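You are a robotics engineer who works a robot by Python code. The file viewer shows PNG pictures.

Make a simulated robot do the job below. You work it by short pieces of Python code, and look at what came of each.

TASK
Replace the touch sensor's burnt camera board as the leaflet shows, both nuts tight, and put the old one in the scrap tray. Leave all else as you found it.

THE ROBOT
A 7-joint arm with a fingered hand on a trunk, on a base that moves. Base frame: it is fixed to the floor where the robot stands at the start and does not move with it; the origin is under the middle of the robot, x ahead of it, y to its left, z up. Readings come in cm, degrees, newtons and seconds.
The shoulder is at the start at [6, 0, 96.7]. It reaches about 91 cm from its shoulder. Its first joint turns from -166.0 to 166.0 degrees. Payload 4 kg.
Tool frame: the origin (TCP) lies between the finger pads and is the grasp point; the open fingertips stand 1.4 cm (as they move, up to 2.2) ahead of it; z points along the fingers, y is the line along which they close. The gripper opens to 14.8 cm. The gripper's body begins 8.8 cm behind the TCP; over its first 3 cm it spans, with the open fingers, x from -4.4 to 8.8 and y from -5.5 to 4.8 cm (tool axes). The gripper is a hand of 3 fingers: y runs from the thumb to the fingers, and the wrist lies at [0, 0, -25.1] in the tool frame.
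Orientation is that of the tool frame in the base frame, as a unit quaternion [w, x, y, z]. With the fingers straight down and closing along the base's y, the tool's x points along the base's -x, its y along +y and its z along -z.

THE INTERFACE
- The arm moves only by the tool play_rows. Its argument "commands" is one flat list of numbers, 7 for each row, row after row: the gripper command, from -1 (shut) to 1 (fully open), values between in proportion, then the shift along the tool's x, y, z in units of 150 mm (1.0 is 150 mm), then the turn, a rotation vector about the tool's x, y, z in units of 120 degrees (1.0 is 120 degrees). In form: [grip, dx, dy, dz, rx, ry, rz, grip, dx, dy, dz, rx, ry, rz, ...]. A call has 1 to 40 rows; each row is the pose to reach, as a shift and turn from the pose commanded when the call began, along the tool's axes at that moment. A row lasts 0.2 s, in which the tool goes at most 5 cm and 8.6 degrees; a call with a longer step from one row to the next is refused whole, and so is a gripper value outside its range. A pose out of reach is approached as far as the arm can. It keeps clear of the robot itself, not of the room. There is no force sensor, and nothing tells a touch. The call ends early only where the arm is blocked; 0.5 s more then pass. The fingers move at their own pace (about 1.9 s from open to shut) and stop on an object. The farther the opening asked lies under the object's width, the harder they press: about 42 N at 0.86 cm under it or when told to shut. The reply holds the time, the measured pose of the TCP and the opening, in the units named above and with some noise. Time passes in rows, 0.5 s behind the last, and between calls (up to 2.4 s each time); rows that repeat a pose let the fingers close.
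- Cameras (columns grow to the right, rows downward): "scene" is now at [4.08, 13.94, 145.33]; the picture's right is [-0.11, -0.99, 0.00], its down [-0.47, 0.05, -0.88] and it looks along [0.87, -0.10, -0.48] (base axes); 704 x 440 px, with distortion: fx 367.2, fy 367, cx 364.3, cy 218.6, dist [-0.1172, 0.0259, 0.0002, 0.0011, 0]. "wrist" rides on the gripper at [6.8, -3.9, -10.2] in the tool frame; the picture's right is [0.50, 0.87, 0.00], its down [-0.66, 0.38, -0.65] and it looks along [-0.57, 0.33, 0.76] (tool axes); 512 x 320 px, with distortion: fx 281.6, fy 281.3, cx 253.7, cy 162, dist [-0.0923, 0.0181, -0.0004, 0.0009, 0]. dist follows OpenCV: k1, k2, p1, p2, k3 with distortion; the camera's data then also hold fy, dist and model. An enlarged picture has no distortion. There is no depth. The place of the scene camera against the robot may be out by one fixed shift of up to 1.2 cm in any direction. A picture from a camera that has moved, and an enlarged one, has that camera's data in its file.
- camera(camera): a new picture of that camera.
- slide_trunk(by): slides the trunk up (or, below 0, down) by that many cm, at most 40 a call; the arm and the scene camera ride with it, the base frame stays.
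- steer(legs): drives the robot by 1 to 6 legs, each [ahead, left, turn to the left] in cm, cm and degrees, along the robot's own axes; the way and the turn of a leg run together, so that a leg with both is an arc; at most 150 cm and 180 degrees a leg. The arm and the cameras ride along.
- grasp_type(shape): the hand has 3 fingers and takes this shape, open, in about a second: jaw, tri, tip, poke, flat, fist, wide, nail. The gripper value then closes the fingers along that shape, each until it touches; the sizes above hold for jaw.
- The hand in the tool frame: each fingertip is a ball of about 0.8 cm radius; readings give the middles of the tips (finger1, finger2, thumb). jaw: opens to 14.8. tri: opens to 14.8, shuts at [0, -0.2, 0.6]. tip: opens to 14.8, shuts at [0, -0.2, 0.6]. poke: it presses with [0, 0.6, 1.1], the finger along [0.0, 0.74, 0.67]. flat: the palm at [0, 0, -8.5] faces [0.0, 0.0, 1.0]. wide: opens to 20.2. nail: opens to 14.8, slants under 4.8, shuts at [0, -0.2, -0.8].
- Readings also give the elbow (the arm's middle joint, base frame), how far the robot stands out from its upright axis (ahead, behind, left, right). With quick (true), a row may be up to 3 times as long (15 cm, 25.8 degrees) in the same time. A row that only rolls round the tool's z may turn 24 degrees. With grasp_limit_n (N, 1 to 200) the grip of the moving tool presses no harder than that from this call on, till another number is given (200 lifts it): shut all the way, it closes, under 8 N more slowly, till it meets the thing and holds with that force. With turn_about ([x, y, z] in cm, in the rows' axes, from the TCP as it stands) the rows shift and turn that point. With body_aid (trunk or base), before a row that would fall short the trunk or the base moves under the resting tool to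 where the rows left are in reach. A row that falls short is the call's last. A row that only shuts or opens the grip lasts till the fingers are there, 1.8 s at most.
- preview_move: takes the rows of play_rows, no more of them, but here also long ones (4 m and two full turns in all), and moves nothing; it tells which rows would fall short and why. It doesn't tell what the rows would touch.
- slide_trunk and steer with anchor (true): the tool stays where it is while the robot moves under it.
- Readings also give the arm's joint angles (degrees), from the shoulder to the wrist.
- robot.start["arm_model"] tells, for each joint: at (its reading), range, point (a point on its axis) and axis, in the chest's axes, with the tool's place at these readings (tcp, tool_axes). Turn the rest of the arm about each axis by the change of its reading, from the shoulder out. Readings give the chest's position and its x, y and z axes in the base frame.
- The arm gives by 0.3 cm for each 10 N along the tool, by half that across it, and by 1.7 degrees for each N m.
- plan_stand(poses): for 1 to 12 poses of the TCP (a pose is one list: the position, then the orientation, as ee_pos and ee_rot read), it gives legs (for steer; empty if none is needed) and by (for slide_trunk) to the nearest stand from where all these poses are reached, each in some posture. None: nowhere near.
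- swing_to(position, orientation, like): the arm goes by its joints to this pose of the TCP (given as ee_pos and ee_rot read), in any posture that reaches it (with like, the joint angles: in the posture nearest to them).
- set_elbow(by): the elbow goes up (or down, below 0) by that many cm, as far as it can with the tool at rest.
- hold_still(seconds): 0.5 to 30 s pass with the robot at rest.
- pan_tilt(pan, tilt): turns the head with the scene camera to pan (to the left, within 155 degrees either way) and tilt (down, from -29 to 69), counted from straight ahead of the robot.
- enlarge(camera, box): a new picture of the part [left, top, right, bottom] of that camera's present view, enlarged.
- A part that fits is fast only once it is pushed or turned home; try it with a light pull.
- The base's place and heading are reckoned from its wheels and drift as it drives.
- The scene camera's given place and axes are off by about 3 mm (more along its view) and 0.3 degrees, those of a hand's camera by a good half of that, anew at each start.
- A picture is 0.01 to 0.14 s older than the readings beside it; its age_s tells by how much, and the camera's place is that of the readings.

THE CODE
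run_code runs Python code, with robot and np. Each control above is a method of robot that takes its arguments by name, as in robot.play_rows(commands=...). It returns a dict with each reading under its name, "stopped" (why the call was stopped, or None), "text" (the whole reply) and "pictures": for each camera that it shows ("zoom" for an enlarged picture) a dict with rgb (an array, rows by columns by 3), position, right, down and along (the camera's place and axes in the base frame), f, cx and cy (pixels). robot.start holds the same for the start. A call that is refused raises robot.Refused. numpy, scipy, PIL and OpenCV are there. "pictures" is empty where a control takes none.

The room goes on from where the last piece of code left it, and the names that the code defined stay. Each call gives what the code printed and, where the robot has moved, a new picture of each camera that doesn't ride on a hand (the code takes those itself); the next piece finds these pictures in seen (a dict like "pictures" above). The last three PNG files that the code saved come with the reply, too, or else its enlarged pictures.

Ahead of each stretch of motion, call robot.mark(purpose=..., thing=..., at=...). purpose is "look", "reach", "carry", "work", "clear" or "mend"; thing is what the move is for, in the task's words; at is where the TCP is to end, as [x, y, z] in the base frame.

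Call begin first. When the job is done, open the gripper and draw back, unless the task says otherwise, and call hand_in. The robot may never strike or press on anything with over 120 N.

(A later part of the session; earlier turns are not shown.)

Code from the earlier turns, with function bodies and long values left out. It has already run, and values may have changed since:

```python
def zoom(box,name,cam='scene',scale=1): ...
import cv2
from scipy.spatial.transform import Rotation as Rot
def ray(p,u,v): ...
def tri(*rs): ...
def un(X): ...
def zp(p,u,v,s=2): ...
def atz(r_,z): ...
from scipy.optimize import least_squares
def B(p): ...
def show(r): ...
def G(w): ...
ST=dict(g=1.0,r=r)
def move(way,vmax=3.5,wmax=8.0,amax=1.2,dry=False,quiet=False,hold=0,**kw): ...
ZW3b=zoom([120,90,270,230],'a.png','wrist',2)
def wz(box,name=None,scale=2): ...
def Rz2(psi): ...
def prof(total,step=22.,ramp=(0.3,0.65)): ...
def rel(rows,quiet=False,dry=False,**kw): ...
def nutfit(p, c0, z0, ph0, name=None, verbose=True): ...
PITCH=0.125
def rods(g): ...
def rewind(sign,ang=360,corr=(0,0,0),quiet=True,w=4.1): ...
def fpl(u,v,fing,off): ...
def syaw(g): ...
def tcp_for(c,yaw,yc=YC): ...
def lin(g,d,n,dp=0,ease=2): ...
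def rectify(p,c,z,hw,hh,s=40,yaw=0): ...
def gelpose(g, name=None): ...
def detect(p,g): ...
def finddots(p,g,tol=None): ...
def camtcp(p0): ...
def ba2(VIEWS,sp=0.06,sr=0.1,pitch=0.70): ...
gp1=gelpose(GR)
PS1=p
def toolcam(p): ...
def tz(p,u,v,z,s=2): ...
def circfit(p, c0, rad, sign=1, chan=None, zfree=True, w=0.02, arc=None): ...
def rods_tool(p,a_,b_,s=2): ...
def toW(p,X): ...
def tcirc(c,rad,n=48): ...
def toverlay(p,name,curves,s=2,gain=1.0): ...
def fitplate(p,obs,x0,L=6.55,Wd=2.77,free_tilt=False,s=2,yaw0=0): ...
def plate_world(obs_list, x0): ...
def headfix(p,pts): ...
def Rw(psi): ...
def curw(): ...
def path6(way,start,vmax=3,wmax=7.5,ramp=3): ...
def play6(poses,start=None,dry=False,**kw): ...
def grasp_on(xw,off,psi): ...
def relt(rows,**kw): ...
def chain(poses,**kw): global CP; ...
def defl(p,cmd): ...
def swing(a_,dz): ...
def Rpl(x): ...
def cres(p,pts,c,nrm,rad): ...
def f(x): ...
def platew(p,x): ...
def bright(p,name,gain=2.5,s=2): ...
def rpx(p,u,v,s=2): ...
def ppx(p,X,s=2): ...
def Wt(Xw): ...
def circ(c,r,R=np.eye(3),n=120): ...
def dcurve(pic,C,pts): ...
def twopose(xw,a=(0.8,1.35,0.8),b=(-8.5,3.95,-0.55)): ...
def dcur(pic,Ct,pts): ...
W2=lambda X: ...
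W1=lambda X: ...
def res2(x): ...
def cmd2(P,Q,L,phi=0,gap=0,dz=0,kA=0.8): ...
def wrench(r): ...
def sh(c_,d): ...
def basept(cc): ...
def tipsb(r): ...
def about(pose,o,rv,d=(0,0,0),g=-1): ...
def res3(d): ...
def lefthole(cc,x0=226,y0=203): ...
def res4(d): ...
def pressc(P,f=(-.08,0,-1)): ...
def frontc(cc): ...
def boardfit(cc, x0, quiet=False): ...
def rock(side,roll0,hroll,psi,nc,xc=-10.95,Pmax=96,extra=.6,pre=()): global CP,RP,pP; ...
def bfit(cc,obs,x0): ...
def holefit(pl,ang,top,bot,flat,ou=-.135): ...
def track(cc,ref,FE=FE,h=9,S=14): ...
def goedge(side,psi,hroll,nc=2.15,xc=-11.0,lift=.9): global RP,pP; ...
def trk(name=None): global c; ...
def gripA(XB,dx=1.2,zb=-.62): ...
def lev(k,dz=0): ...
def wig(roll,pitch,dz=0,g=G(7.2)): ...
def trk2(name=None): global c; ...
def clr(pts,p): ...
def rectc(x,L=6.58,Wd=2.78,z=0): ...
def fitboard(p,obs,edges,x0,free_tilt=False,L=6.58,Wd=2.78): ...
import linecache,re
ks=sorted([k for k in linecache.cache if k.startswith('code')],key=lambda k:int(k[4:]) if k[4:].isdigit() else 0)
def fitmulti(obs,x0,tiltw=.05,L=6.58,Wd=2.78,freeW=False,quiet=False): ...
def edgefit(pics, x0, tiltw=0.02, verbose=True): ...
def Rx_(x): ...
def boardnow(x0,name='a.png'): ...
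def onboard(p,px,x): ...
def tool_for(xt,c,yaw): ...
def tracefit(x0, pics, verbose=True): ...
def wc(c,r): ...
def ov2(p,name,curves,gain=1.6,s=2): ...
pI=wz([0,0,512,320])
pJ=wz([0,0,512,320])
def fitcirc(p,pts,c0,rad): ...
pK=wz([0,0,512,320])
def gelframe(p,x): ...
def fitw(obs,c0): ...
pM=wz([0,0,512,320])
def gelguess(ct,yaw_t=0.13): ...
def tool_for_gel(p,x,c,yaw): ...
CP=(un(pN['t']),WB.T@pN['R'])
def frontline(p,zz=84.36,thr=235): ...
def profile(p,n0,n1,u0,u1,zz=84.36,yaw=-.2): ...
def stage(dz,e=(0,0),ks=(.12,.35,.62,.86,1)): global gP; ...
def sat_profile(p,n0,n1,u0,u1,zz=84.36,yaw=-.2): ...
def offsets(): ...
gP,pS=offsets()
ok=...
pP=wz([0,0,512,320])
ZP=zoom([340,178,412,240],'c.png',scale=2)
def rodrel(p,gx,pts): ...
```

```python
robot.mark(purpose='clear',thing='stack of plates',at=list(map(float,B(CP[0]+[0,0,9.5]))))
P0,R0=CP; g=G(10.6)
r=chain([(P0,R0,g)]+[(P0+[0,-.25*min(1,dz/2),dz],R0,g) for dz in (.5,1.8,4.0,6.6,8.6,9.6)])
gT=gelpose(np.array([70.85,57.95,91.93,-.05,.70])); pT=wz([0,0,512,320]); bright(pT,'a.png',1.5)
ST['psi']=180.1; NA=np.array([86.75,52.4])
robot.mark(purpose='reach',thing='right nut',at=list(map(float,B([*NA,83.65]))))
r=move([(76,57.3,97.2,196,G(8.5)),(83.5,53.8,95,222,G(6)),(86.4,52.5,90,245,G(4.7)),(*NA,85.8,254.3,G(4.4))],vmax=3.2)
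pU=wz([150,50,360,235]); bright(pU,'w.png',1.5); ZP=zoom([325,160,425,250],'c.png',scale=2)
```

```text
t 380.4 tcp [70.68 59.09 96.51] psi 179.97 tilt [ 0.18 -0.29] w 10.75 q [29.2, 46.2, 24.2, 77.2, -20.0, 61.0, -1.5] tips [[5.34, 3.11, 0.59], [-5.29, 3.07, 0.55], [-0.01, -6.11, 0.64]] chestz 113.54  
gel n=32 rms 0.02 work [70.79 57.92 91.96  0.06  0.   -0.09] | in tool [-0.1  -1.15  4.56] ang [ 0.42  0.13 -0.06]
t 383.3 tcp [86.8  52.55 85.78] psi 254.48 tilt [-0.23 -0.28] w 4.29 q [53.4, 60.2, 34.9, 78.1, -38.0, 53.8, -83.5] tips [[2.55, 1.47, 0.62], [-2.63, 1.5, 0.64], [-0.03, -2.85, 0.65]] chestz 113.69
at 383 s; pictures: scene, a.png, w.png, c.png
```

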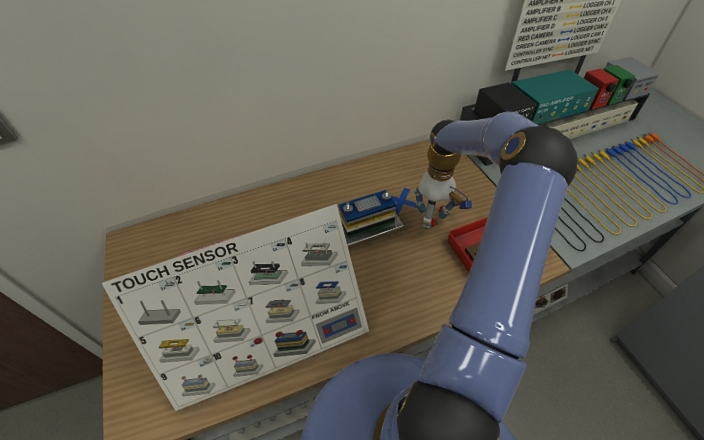

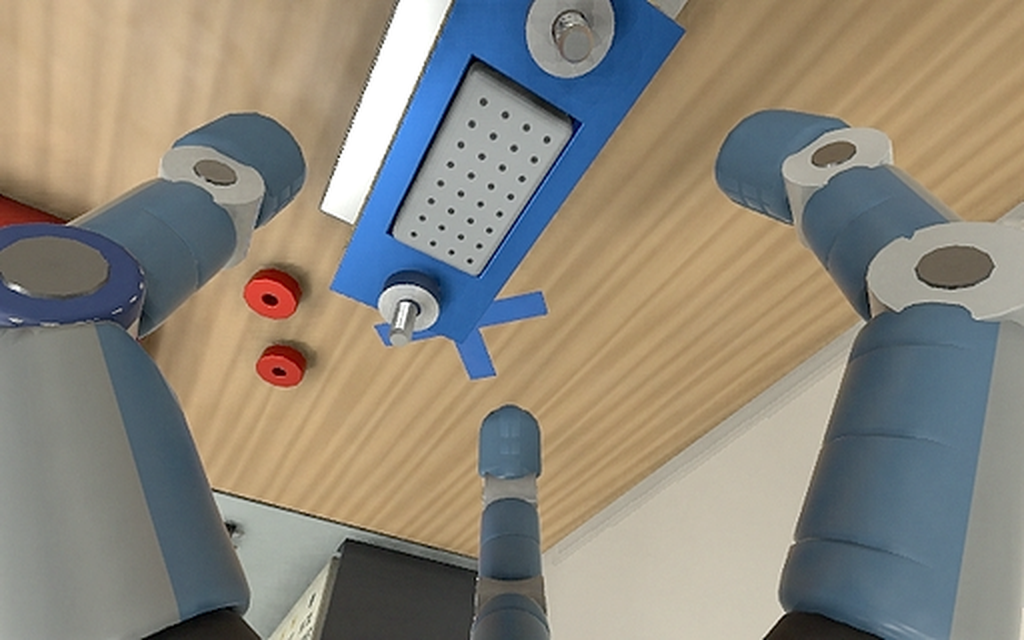

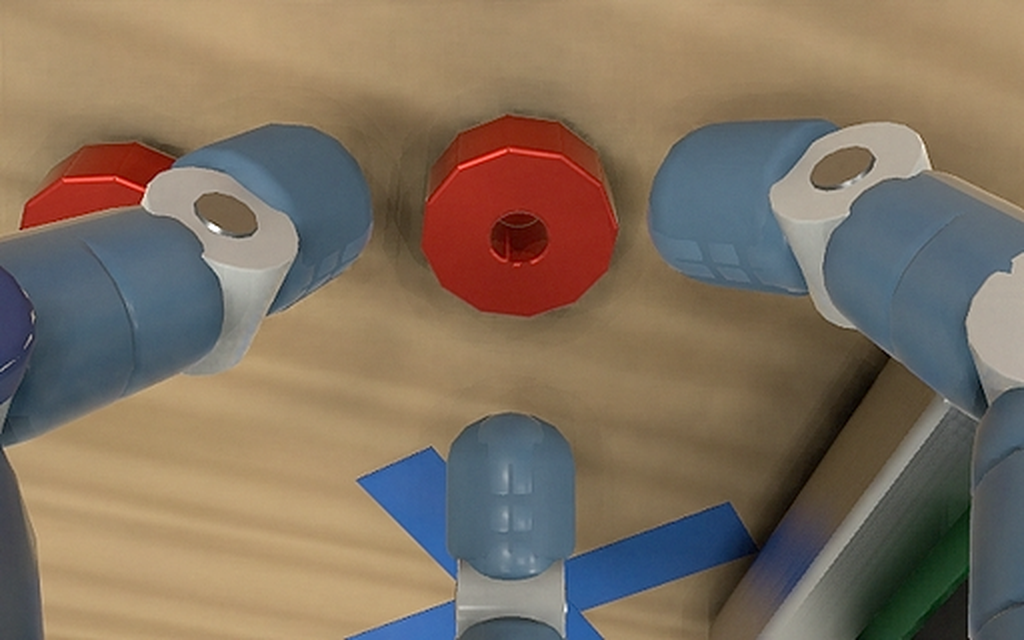

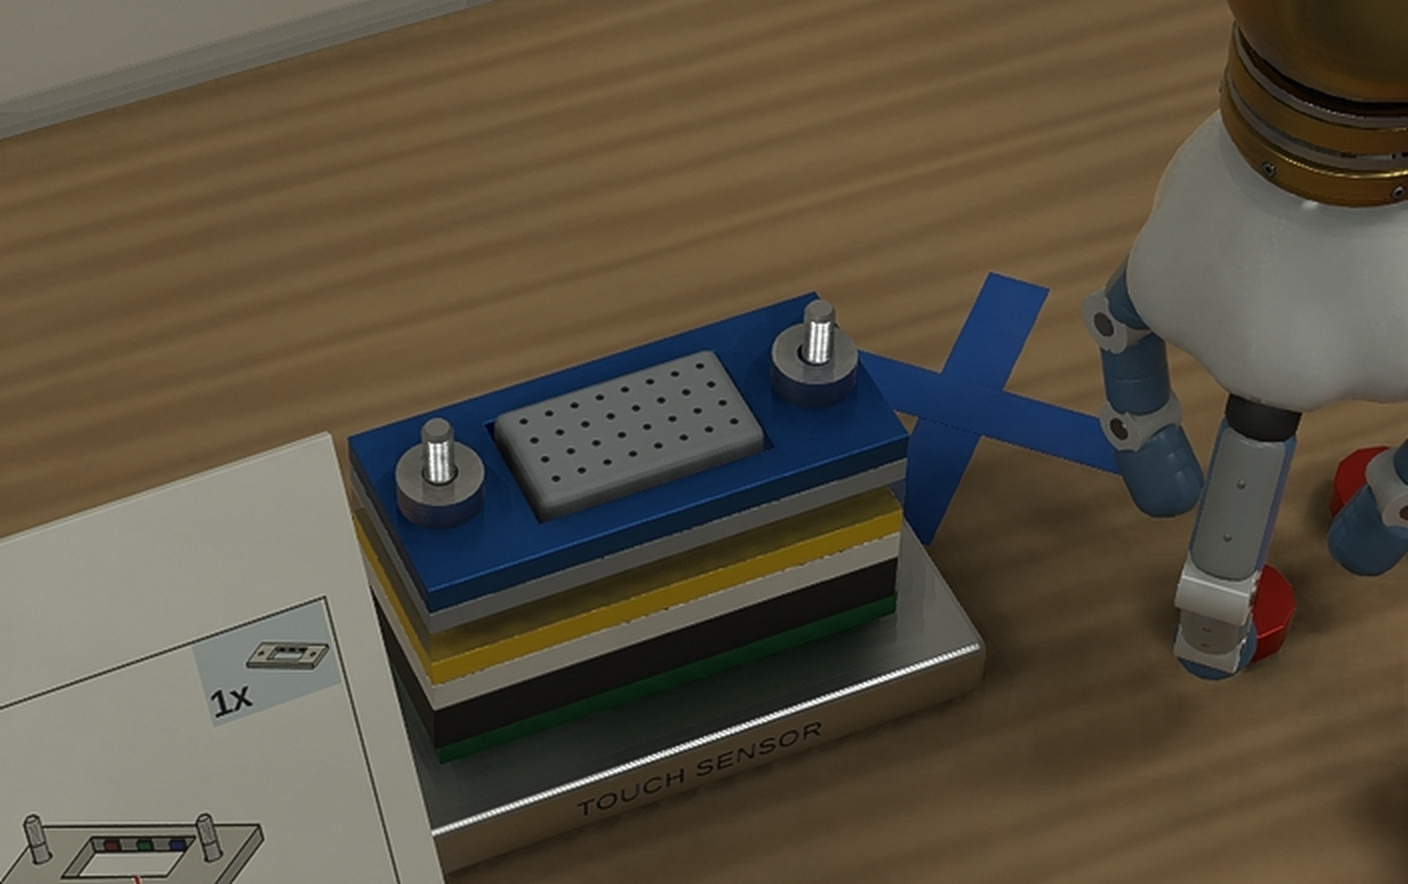

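```python
def nut_tool(p,verts,x0,free_tilt=False,R_=1.48):
    V=np.array(verts,float)
    def mdl(x):
        R=Rot.from_euler('xyz',[x[4],x[5],0],degrees=True).as_matrix(); th=np.radians(x[3]+30*np.arange(12)); return np.c_[R_*np.cos(th),R_*np.sin(th),0*th]@R.T+x[:3]
    best=None
    for ph in (0,10,20):
        def f(x):
            P=ppx(p,mdl(x)); i=np.argmin(((V[:,None]-P[None])**2).sum(2),1); return np.r_[(P[i]-V).ravel(),x[4:]*(.05 if free_tilt else 50)]
        s=least_squares(f,np.r_[x0,ph,0,0])
        if best is None or s.cost<best.cost: best=s
    print('nut',best.x.round(2),'rms',np.sqrt((best.fun**2).mean()).round(2)); return best.x
xn=nut_tool(pU,[(507,148),(559,157),(600,188),(619,233),(608,277),(573,307),(526,317),(477,310),(440,281),(422,237),(430,191),(461,159)],[0,0,2.2]); print(toW(pU,xn[:3]))
print('bottom near vertex',[(h,ppx(pU,xn[:3]+[1.48*np.cos(np.radians(a)),1.48*np.sin(np.radians(a)),h])[0].round(0).tolist()) for h in(.9,1.0,1.17,1.3) for a in [xn[3]%30-30 if xn[3]%30<15 else xn[3]%30-60]],'seen (506,114)')
GR=np.r_[gT[0][:3],gT[0][5],.70]
a,b=rods_tool(pT,(577,42),(399,339)); print(toW(pT,a),toW(pT,b),GR)
```

```text
nut [ 0.21  0.03  2.04 26.09 -0.01  0.  ] rms 3.18
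[86.7  52.34 83.74]
bottom near vertex [(0.9, [512.0, 117.0]), (1.0, [512.0, 114.0]), (1.17, [512.0, 109.0]), (1.3, [512.0, 106.0])] seen (506,114)
[65.54 57.83 94.02] [75.94 57.8  94.04] [70.79 57.92 91.96 -0.09  0.7 ]
at 383 s; pictures: none, as the robot has not moved
```

```python
pV=wz([215,72,300,150]); bright(pV,'a.png',2.0)
print(nutfit(pU,NA,83.5,10))
```

```text
Traceback (most recent call last):
  File "code30", line 18, in nutfit
    s=least_squares(lambda x: f(x),[c0[0],c0[1],z0,ph0+dp],x_scale=[.1,.1,.1,5],diff_step=1e-5,loss='soft_l1')
  File "code30", line 18, in <lambda>
    s=least_squares(lambda x: f(x),[c0[0],c0[1],z0,ph0+dp],x_scale=[.1,.1,.1,5],diff_step=1e-5,loss='soft_l1')
                              ~^^^
  File "code30", line 13, in f
    V=np.r_[circ([x[0],x[1],x[2]],NR,12,x[3])[:-1],circ([x[0],x[1],x[2]-NH],NR,12,x[3])[:-1]]
            ~~~~^^^^^^^^^^^^^^^^^^^^^^^^^^^^^
  File "code99", line 6, in circ
    th=np.linspace(0,2*np.pi,n); return c+np.c_[r*np.cos(th),r*np.sin(th),0*th]@R.T
TypeError: 'numpy.float64' object cannot be interpreted as an integer
at 383 s; pictures: a.png
```

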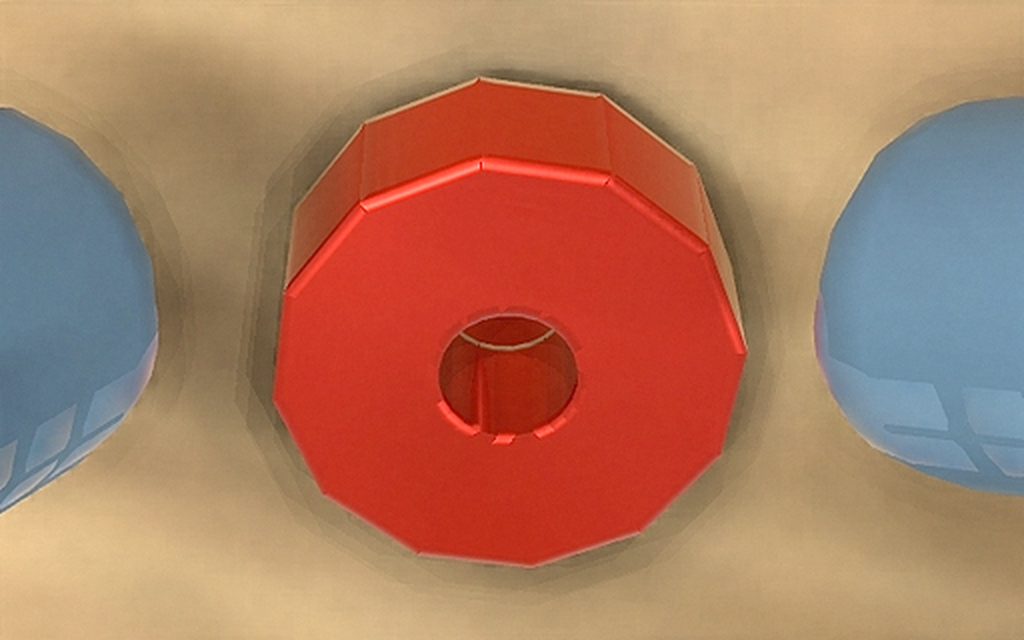

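```python
VT=[(482,157),(610,176),(708,247),(747,352),(722,455),(641,533),(533,567),(418,553),(323,493),(273,398),(285,292),(361,203)]
for R_ in (1.48,1.5,1.53):
    xn=nut_tool(pV,VT,[0,0,2.2],R_=R_); print(R_,toW(pV,xn[:3]))
    th=np.radians(xn[3]+30*np.arange(12)); Vb=np.array([(479,77),(602,95),(695,163),(362,125)],float)
    def f(h):
        P=ppx(pV,xn[:3]+np.c_[R_*np.cos(th),R_*np.sin(th),0*th+h[0]]); i=np.argmin(((Vb[:,None]-P[None])**2).sum(2),1); return (P[i]-Vb).ravel()
    s=least_squares(f,[1.1]); print('  h',s.x.round(2),s.fun.round(0),'bottom z',round(toW(pV,xn[:3])[2]-s.x[0],2))
```

```text
nut [ 0.24  0.03  1.95 23.35 -0.   -0.  ] rms 0.84
1.48 [86.69 52.32 83.83]
  h [1.05] [ 2.  1.  2.  0.  1.  3.  4. -4.] bottom z 82.77
nut [ 0.16  0.09  2.12 23.35 -0.   -0.  ] rms 0.84
1.5 [86.66 52.41 83.66]
  h [1.07] [ 2.  1.  2.  0.  1.  3.  4. -4.] bottom z 82.59
nut [ 0.03  0.17  2.37 23.35 -0.   -0.  ] rms 0.84
1.53 [86.62 52.56 83.42]
  h [1.09] [ 2.  1.  2.  0.  1.  3.  4. -4.] bottom z 82.32
at 383 s; pictures: none, as the robot has not moved
```

```python
NRv=1.515; xn=nut_tool(pV,VT,[0,0,2.2],R_=NRv)
e=Rz2(254.5)@xn[:2]; D=xn[2]-.19; g=G(4.2); print(e,D)
r=rel([(g,e[0]*a,e[1]*a,-D*k,-8.3*a) for a,k in ((.4,.2),(.85,.58),(1,.9),(1,1))]+[(-1,*e,-D,-8.3)]*2,grasp_limit_n=12)
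robot.mark(purpose='carry',thing='right nut',at=list(map(float,B([76.0,57.87,94.6]))))
r=rel([(-1,0,0,.25,0),(-1,0,0,.9,0),(-1,0,0,1.6,0)])
pW=wz([200,75,315,180]); bright(pW,'a.png',2.0)
```

```text
nut [ 0.09  0.13  2.24 23.35 -0.   -0.  ] rms 0.84
[-0.15 -0.05] 2.0519716094506175
t 385.9 tcp [86.66 52.39 83.79] psi 246.44 tilt [-0.2  -0.16] w 2.48 q [52.0, 61.6, 32.3, 78.0, -36.9, 51.4, -75.9] tips [[1.67, 1.15, 0.49], [-1.79, 1.02, 0.62], [0.03, -1.83, 0.49]] chestz 113.69  
t 386.9 tcp [86.72 52.35 85.41] psi 246.44 tilt [-0.1  -0.21] w 2.48 q [53.0, 60.2, 34.0, 78.6, -37.4, 52.9, -75.5] tips [[1.75, 0.98, 0.58], [-1.79, 1.02, 0.62], [0.03, -1.83, 0.49]] chestz 113.8
at 387 s; pictures: scene, a.png
```

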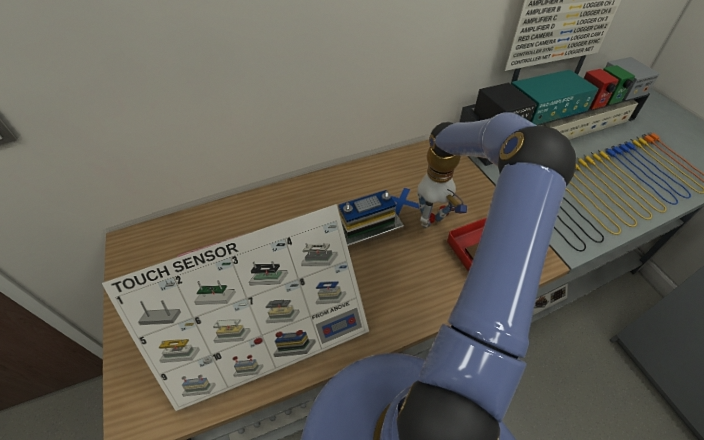

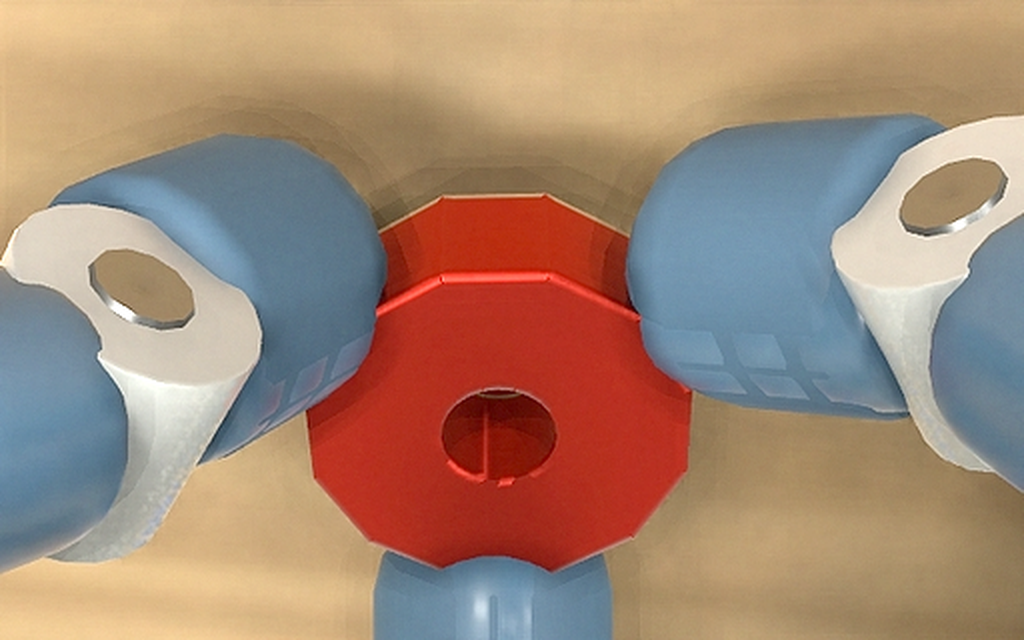

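```python
xn1=nut_tool(pW,[(441,273),(549,272),(688,470),(635,537),(553,573),(441,569),(366,539),(314,476)],[0,0,.2],R_=NRv,free_tilt=True)
r=move([(86,53,90,246.4,-1),(83,55,96,246.4,-1),(79,57.2,98.3,246.4,-1),(76.05,58.4,98.0,246.4,-1)],vmax=3.2)
pX=wz([0,0,512,320]); bright(pX,'w.png',1.5)
pX1=wz([205,65,310,175]); bright(pX1,'a.png',1.8)
```

```text
nut [-0.07  0.09  0.01 14.1   0.71  1.71] rms 3.29
t 389.1 tcp [76.07 58.51 97.86] psi 246.32 tilt [0.05 0.1 ] w 2.54 q [42.4, 50.1, 39.2, 74.2, -31.9, 66.4, -66.8] tips [[1.75, 0.98, 0.58], [-1.79, 0.99, 0.53], [0.03, -1.83, 0.49]] chestz 113.75
at 389 s; pictures: scene, w.png, a.png
```

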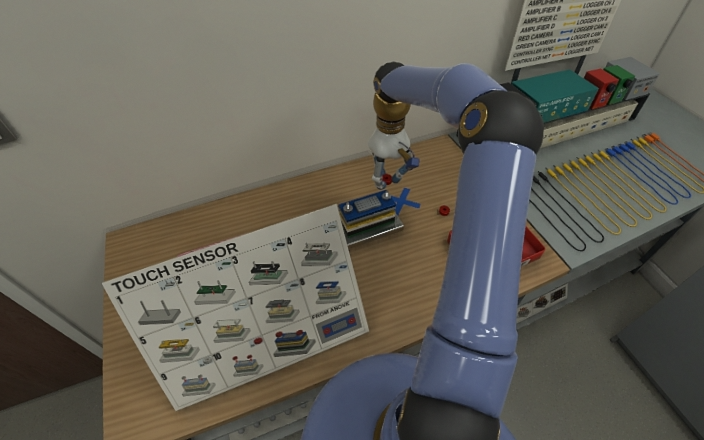

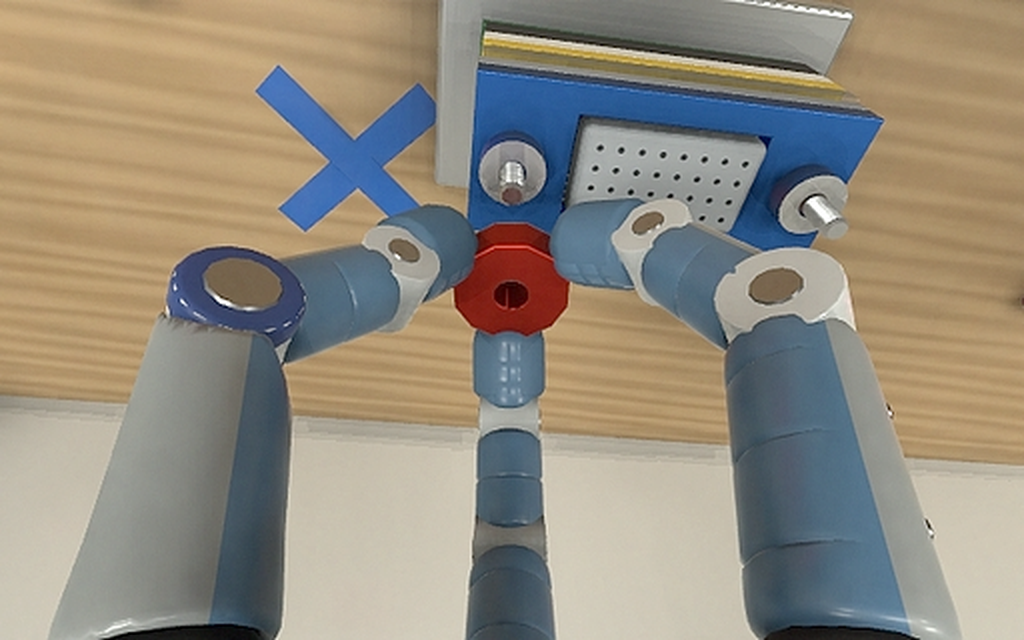

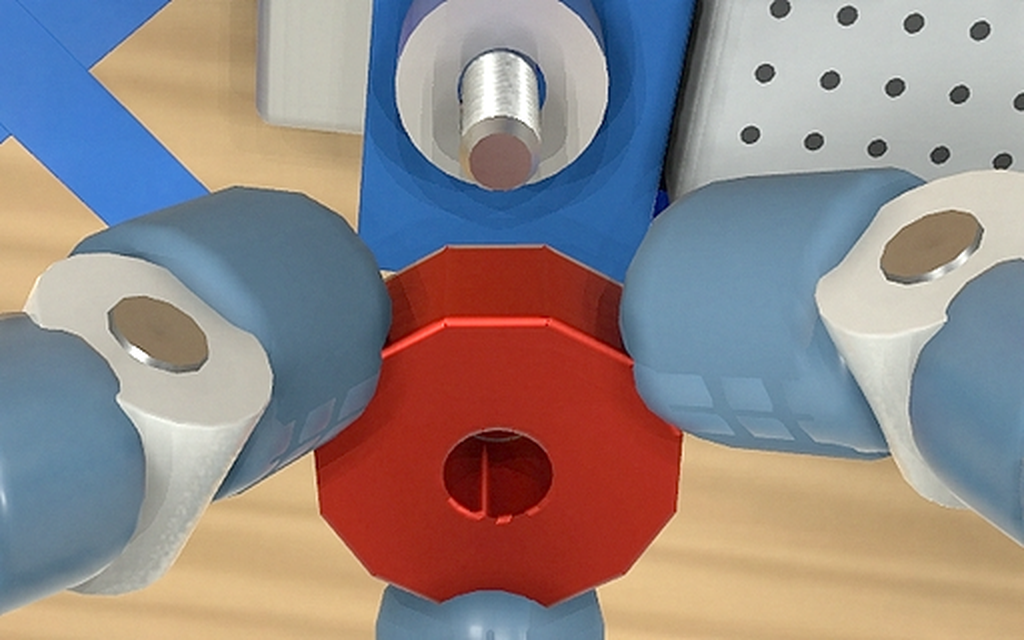

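```python
VT1=[(444,319),(549,318),(678,508),(627,573),(371,574),(321,513)]
xn1=nut_tool(pX1,VT1,[0,0,.2],R_=NRv,free_tilt=True); xn1b=nut_tool(pX1,VT1,[0,0,.2],R_=NRv)
print('hole centre at z',[tz(pX1,498,473,z).round(2).tolist() for z in (0.05,.15,.25)])
gX=gelpose(GR); 
pX2=wz([395,85,440,125]); bright(pX2,'b.png',1.6)
ct_,Rt=gelframe(pX1,gX[0]); o,d=ray(toolcam(pX1),(501+.5)/2-.5,(161+.5)/2-.5); o=(o-ct_)@Rt; d=d@Rt
for h in (2.0,2.05,2.1): X=o+d*(h-o[2])/d[2]; print(h,'rod in gel frame',X.round(3),'tool',(Rt@X+ct_).round(2))
ct2,Rt2=gelframe(pT,gT[0]); o2,d2=ray(toolcam(pT),399/2,339/2); o2=(o2-ct2)@Rt2; d2=d2@Rt2; print('triangulated',tri((o,d/np.linalg.norm(d)),(o2,d2/np.linalg.norm(d2))))
```

```text
nut [-0.12  0.12  0.06 14.21  0.26  0.56] rms 0.79
nut [-0.14  0.13  0.1  14.22  0.    0.  ] rms 0.89
hole centre at z [[-0.11, 0.11, 0.05], [-0.17, 0.15, 0.15], [-0.24, 0.19, 0.25]]
gel n=25 rms 0.03 work [70.83 58.01 91.89 -0.    0.09 -0.05] | in tool [2.58 4.59 5.97] ang [ -0.13   0.09 -66.39]
2.0 rod in gel frame [ 5.21 -0.06  2.  ] tool [ 0.54 -0.21  3.98]
2.05 rod in gel frame [ 5.21 -0.08  2.05] tool [ 0.56 -0.22  3.93]
2.1 rod in gel frame [ 5.22 -0.11  2.1 ] tool [ 0.58 -0.24  3.88]
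triangulated (array([ 5.21, -0.07,  2.03]), [0.0, 0.0])
at 389 s; pictures: b.png
```

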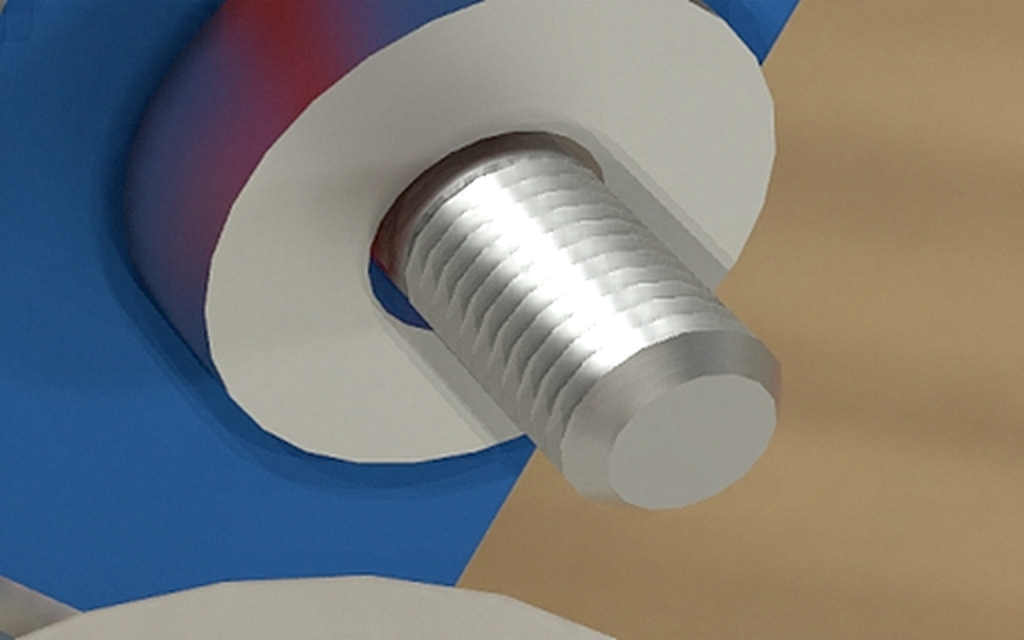

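```python
RODR=np.array([5.21,-.07,2.03]); NUT=np.array([-.09,.11,.06])
def rod_in_tool(ROD,quiet=True):
    import io,contextlib
    with contextlib.redirect_stdout(io.StringIO()) as s: g=gelpose(GR)
    p=wz([0,0,512,320]); ct_,Rt=gelframe(p,g[0]); X=Rt@ROD+ct_
    print(s.getvalue()[:24],'work',g[0].round(2),'rod tip in tool',X.round(2)); return X,p
X0=Rt@RODR+ct_; d=X0-NUT; d[2]-=1.26+.3
r=relt([(-1,d*[a,a,k]) for a,k in ((.25,.12),(.65,.42),(.95,.75),(1,.93),(1,1))])
X1,pY=rod_in_tool(RODR); bright(pY,'w.png',1.5); print('offset',(X1-NUT).round(2))
```

```text
t 390.6 tcp [76.05 57.73 95.49] psi 246.32 tilt [0.05 0.1 ] w 2.54 q [42.9, 50.7, 38.3, 77.6, -32.6, 62.6, -66.0] tips [[1.75, 0.98, 0.58], [-1.79, 0.99, 0.53], [0.03, -1.83, 0.49]] chestz 113.75  
gel n=5 rms 0.56 work [7 work [70.65 58.1  91.48 -1.02  2.24  0.78] rod tip in tool [-0.33  0.26  2.19]
offset [-0.24  0.15  2.13]
at 391 s; pictures: scene, w.png
```

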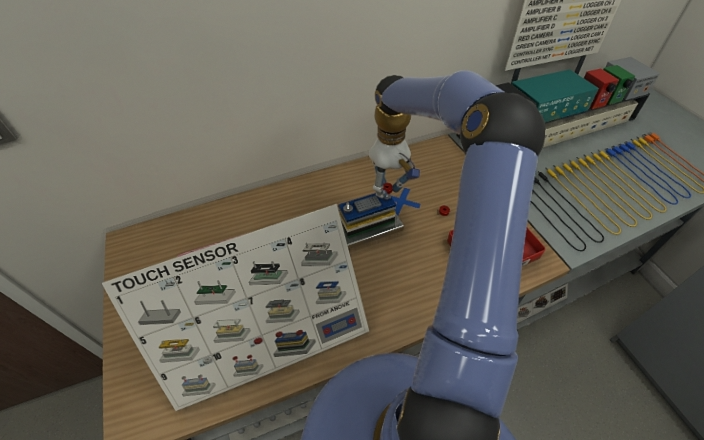

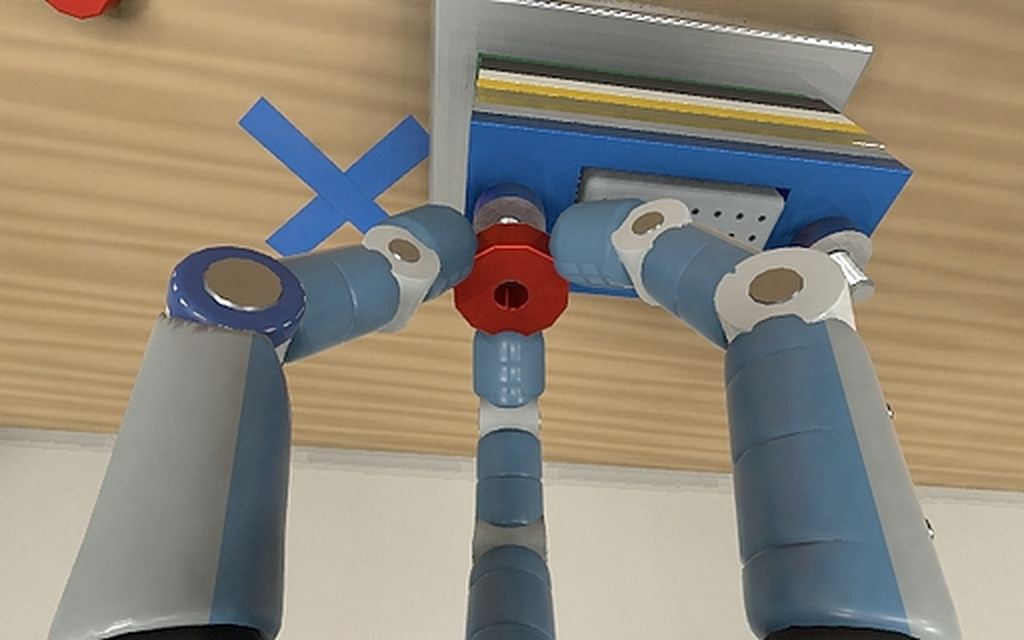

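```python
def subpix(p,px,w=4):
    g=cv2.resize(p['rgb'],None,fx=2,fy=2,interpolation=cv2.INTER_CUBIC).astype(np.float32); g=(g[...,2]-g[...,0])
    c=np.array([px],np.float32).reshape(-1,1,2); cv2.cornerSubPix(g,c,(w,w),(-1,-1),(3,40,.01)); return c.reshape(-1,2)[0]
def ingel(p,gx,px,h):
    ct_,Rt=gelframe(p,gx); o,d=ray(toolcam(p),(px[0]+.5)/2-.5,(px[1]+.5)/2-.5); o=(o-ct_)@Rt; d=d@Rt; return o+d*(h-o[2])/d[2]
def locate(p,pts,obs,ct0,Rt,rot=False):
    def f(x):
        R=Rot.from_rotvec(np.radians(x[3:])).as_matrix()@Rt
        return np.r_[(ppx(p,np.array(pts)@R.T+x[:3])-np.array(obs)).ravel(),x[3:]*(3 if rot else 300)]
    s=least_squares(f,np.r_[ct0,0,0,0]); print('res',s.fun[:-3].round(1),s.x[3:].round(2)); return s.x[:3],Rot.from_rotvec(np.radians(s.x[3:])).as_matrix()@Rt
A_=[((884,119),-.49),((279,65),-9.65),((256,91),-9.65),((419,83),-9.65),((853,14),-7.58)]; B_=[(913,171),(263,96),(239,122),(412,115),(872,47)]
pts=[ingel(pX,gX[0],subpix(pX,a) if i<4 else a,h) for i,(a,h) in enumerate(A_)]+[ingel(pX,gX[0],(478,69),-.49)]; obs=[subpix(pY,b) if i<4 else b for i,b in enumerate(B_)]+[(472,122)]
print(np.round(pts,2))
ct_,Rt=gelframe(pX1,gX[0])
for rot in (False,True):
    c,R=locate(pY,pts,obs,ct_-d,Rt,rot); print('rod in tool',(R@RODR+c).round(2),'offset',(R@RODR+c-NUT).round(2))
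pY1=wz([225,80,285,125]); bright(pY1,'a.png',1.6)
```

```text
[[-6.5  -2.82 -0.49]
 [16.1   0.43 -9.65]
 [17.38  1.74 -9.65]
 [ 9.61  0.49 -9.65]
 [-8.16 -4.74 -7.58]
 [ 6.57 -2.84 -0.49]]
res [-0.5  0.4  0.1  0.4  0.5  0.5  0.2  0.5  1.1  0.7 -0.7 -1.8] [ 0.  0. -0.]
rod in tool [-0.12  0.05  1.63] offset [-0.03 -0.06  1.57]
res [-0.7  0.3 -0.3  0.3  0.1  0.5  0.1  0.2  0.8  0.   0.1 -0.9] [ 0.27  0.12 -0.03]
rod in tool [-0.13  0.09  1.64] offset [-0.04 -0.02  1.58]
at 391 s; pictures: a.png
```

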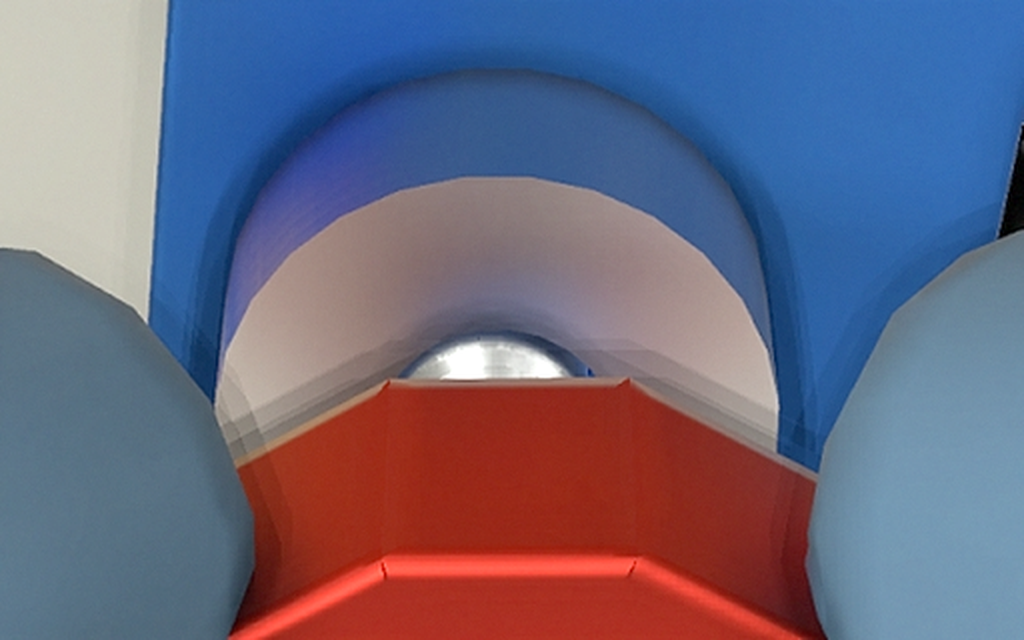

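```python
r=relt([(-1,np.array([-.03,-.05,z])) for z in (.15,.4,.7,.95,1.1)])
pZ=wz([205,65,310,175]); bright(pZ,'a.png',1.8); pZf=wz([0,0,512,320]); bright(pZf,'w.png',1.5)
```

```text
t 391.9 tcp [76.07 57.86 94.49] psi 246.32 tilt [-0.1   0.05] w 2.55 q [42.7, 51.7, 37.8, 77.8, -33.0, 61.4, -65.9] tips [[1.75, 0.98, 0.58], [-1.79, 0.99, 0.53], [0.03, -1.83, 0.49]] chestz 113.75
at 392 s; pictures: scene, a.png, w.png
```

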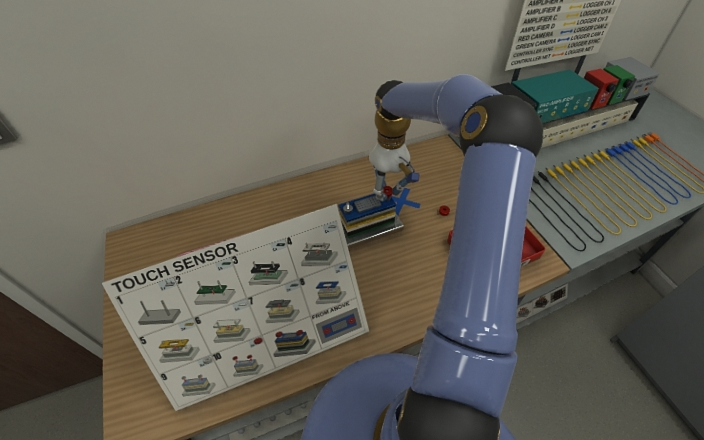

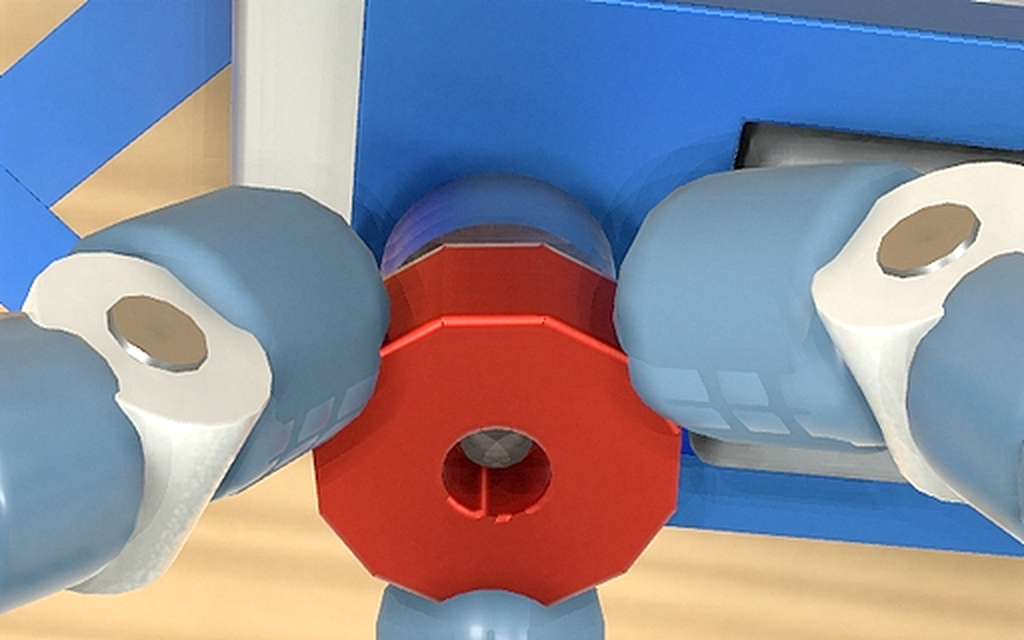

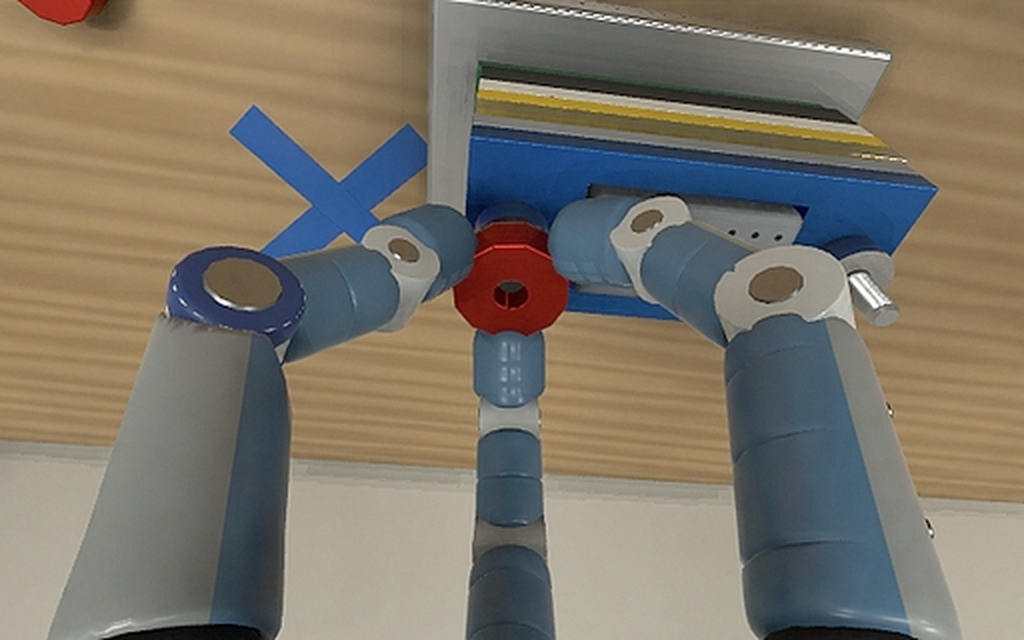

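```python
print(ST['r']["joints allow a turn about the tool's z of"],ST['r']['joint angles'])
def screwrows(ang,press=0,step=23.5,ramp=(.3,.65),g=-1):
    out=[]
    for a_ in prof(ang,step,ramp): out+=[g,0,0,float((PITCH*a_/360+press*min(1,a_/70))/15),0,0,float(a_/120)]
    return out
for ang in (235,250,265):
    try: print(ang,robot.preview_move(commands=screwrows(ang,.3))['text'][:200])
    except Exception as ex: print(ex)
```

```text
[290.0, -120.0] [42.7, 51.7, 37.8, 77.8, -33.0, 61.4, -65.9]
235 every row is in reach
fingertips at the last pose, as now bent (base frame): [[86.3, -43.5, 93.6], [84.1, -40.8, 93.6], [87.4, -40.4, 93.6]]
250 every row is in reach
fingertips at the last pose, as now bent (base frame): [[85.8, -43.5, 93.6], [84.4, -40.3, 93.6], [87.7, -40.9, 93.6]]
265 every row is in reach
fingertips at the last pose, as now bent (base frame): [[85.3, -43.4, 93.6], [84.8, -39.9, 93.6], [87.8, -41.3, 93.6]]
at 392 s; pictures: scene
```

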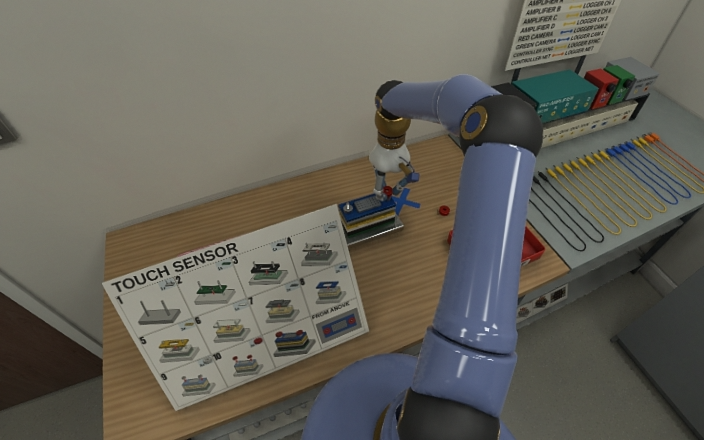

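```python
robot.mark(purpose='work',thing='right nut',at=list(map(float,B([76.05,57.86,93.8]))))
r=robot.play_rows(commands=screwrows(240,.27),turn_about=[-.09,.11,0]); ST.update(r=r,g=-1,psi=ST['psi']-240); show(r); turnsR=240
p1=wz([205,65,310,175]); bright(p1,'a.png',1.8); p1f=wz([0,0,512,320]); bright(p1f,'w.png',1.5)
```

```text
t 394.9 tcp [76.12 57.97 94.27] psi 6.03 tilt [0.19 0.13] w 2.58 q [10.8, 47.3, -15.4, 77.2, 13.3, 57.1, 145.7] tips [[1.75, 0.98, 0.58], [-1.79, 0.99, 0.53], [0.03, -1.83, 0.49]] chestz 113.57
at 395 s; pictures: scene, a.png, w.png
```

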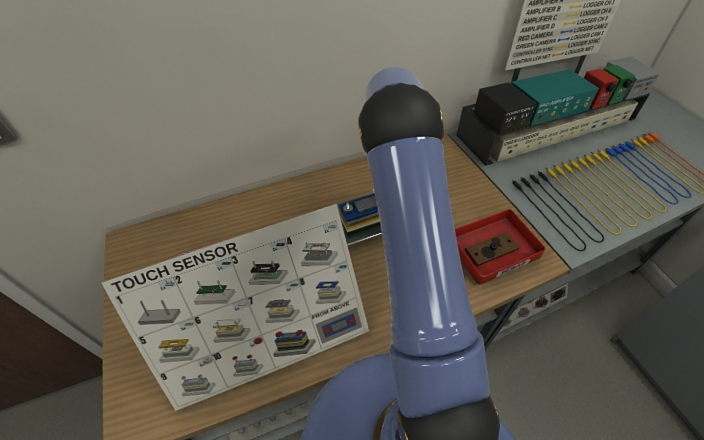

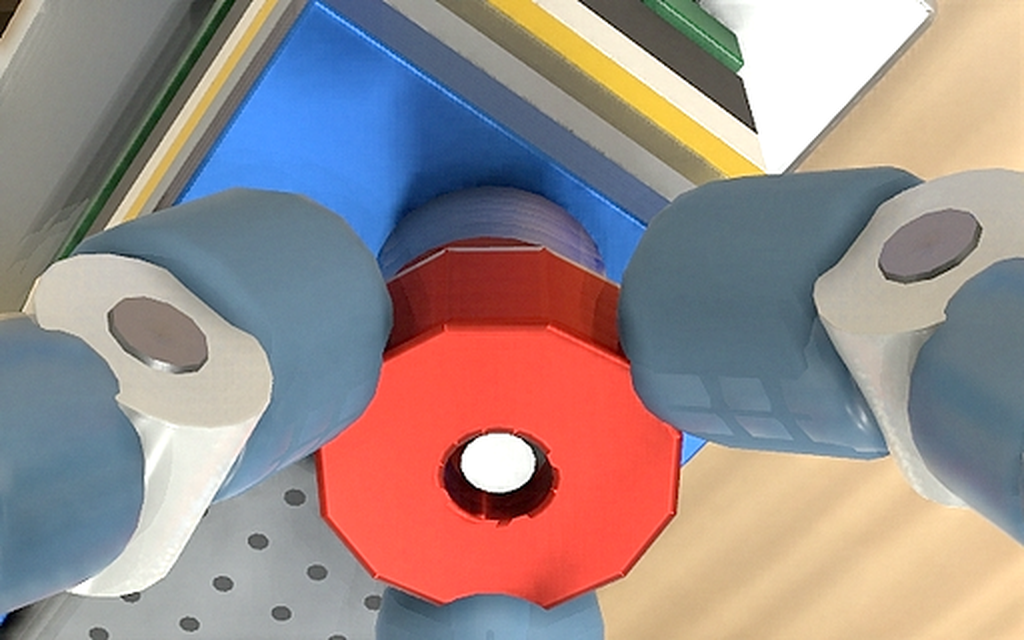

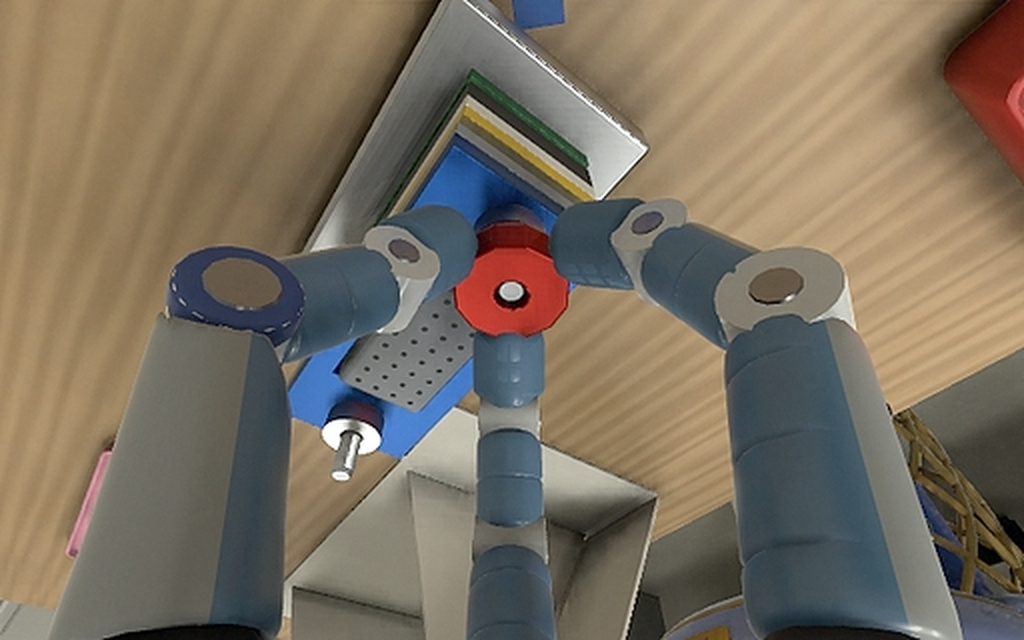

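```python
X1,_=rod_in_tool(RODR)
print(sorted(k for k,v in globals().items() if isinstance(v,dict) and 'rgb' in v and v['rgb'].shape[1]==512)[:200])
bright(ZW3b,'a.png',1.6)
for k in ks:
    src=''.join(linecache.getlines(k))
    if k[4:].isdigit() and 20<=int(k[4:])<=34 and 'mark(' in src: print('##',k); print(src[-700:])
```

```text
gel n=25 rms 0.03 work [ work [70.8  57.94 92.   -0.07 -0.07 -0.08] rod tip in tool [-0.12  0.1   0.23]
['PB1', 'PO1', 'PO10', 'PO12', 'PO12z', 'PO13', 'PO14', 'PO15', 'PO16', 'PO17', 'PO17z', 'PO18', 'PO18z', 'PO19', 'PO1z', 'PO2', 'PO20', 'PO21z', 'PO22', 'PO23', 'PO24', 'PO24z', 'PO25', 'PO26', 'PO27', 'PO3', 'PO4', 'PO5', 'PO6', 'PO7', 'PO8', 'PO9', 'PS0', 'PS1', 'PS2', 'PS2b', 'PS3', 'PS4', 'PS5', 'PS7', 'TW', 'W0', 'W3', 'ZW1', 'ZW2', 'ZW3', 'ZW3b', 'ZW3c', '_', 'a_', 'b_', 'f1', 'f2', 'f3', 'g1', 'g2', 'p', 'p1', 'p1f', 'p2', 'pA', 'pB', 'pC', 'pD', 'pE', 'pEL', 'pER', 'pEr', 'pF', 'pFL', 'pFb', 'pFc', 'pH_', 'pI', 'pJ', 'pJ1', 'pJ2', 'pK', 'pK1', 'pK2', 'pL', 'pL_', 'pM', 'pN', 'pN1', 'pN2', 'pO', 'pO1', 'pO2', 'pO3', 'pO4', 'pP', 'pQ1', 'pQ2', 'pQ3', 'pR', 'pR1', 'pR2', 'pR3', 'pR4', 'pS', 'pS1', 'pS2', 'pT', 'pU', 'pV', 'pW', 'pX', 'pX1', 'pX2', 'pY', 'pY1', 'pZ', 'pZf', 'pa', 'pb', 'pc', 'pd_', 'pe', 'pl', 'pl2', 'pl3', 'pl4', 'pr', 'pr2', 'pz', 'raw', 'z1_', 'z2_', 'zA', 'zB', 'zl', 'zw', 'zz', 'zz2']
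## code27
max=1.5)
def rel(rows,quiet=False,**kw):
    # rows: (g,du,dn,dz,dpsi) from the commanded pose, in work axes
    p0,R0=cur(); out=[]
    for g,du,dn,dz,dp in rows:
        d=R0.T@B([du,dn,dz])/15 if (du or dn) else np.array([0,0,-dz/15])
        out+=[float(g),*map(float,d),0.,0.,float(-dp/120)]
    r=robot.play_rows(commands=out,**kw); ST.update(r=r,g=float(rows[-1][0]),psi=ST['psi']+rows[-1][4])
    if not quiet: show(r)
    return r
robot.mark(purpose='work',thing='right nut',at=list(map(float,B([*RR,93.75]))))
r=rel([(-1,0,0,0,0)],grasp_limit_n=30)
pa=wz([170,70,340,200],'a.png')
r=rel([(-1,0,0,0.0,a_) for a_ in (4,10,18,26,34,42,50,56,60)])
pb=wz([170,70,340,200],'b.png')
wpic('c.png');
at 395 s; pictures: a.png
```

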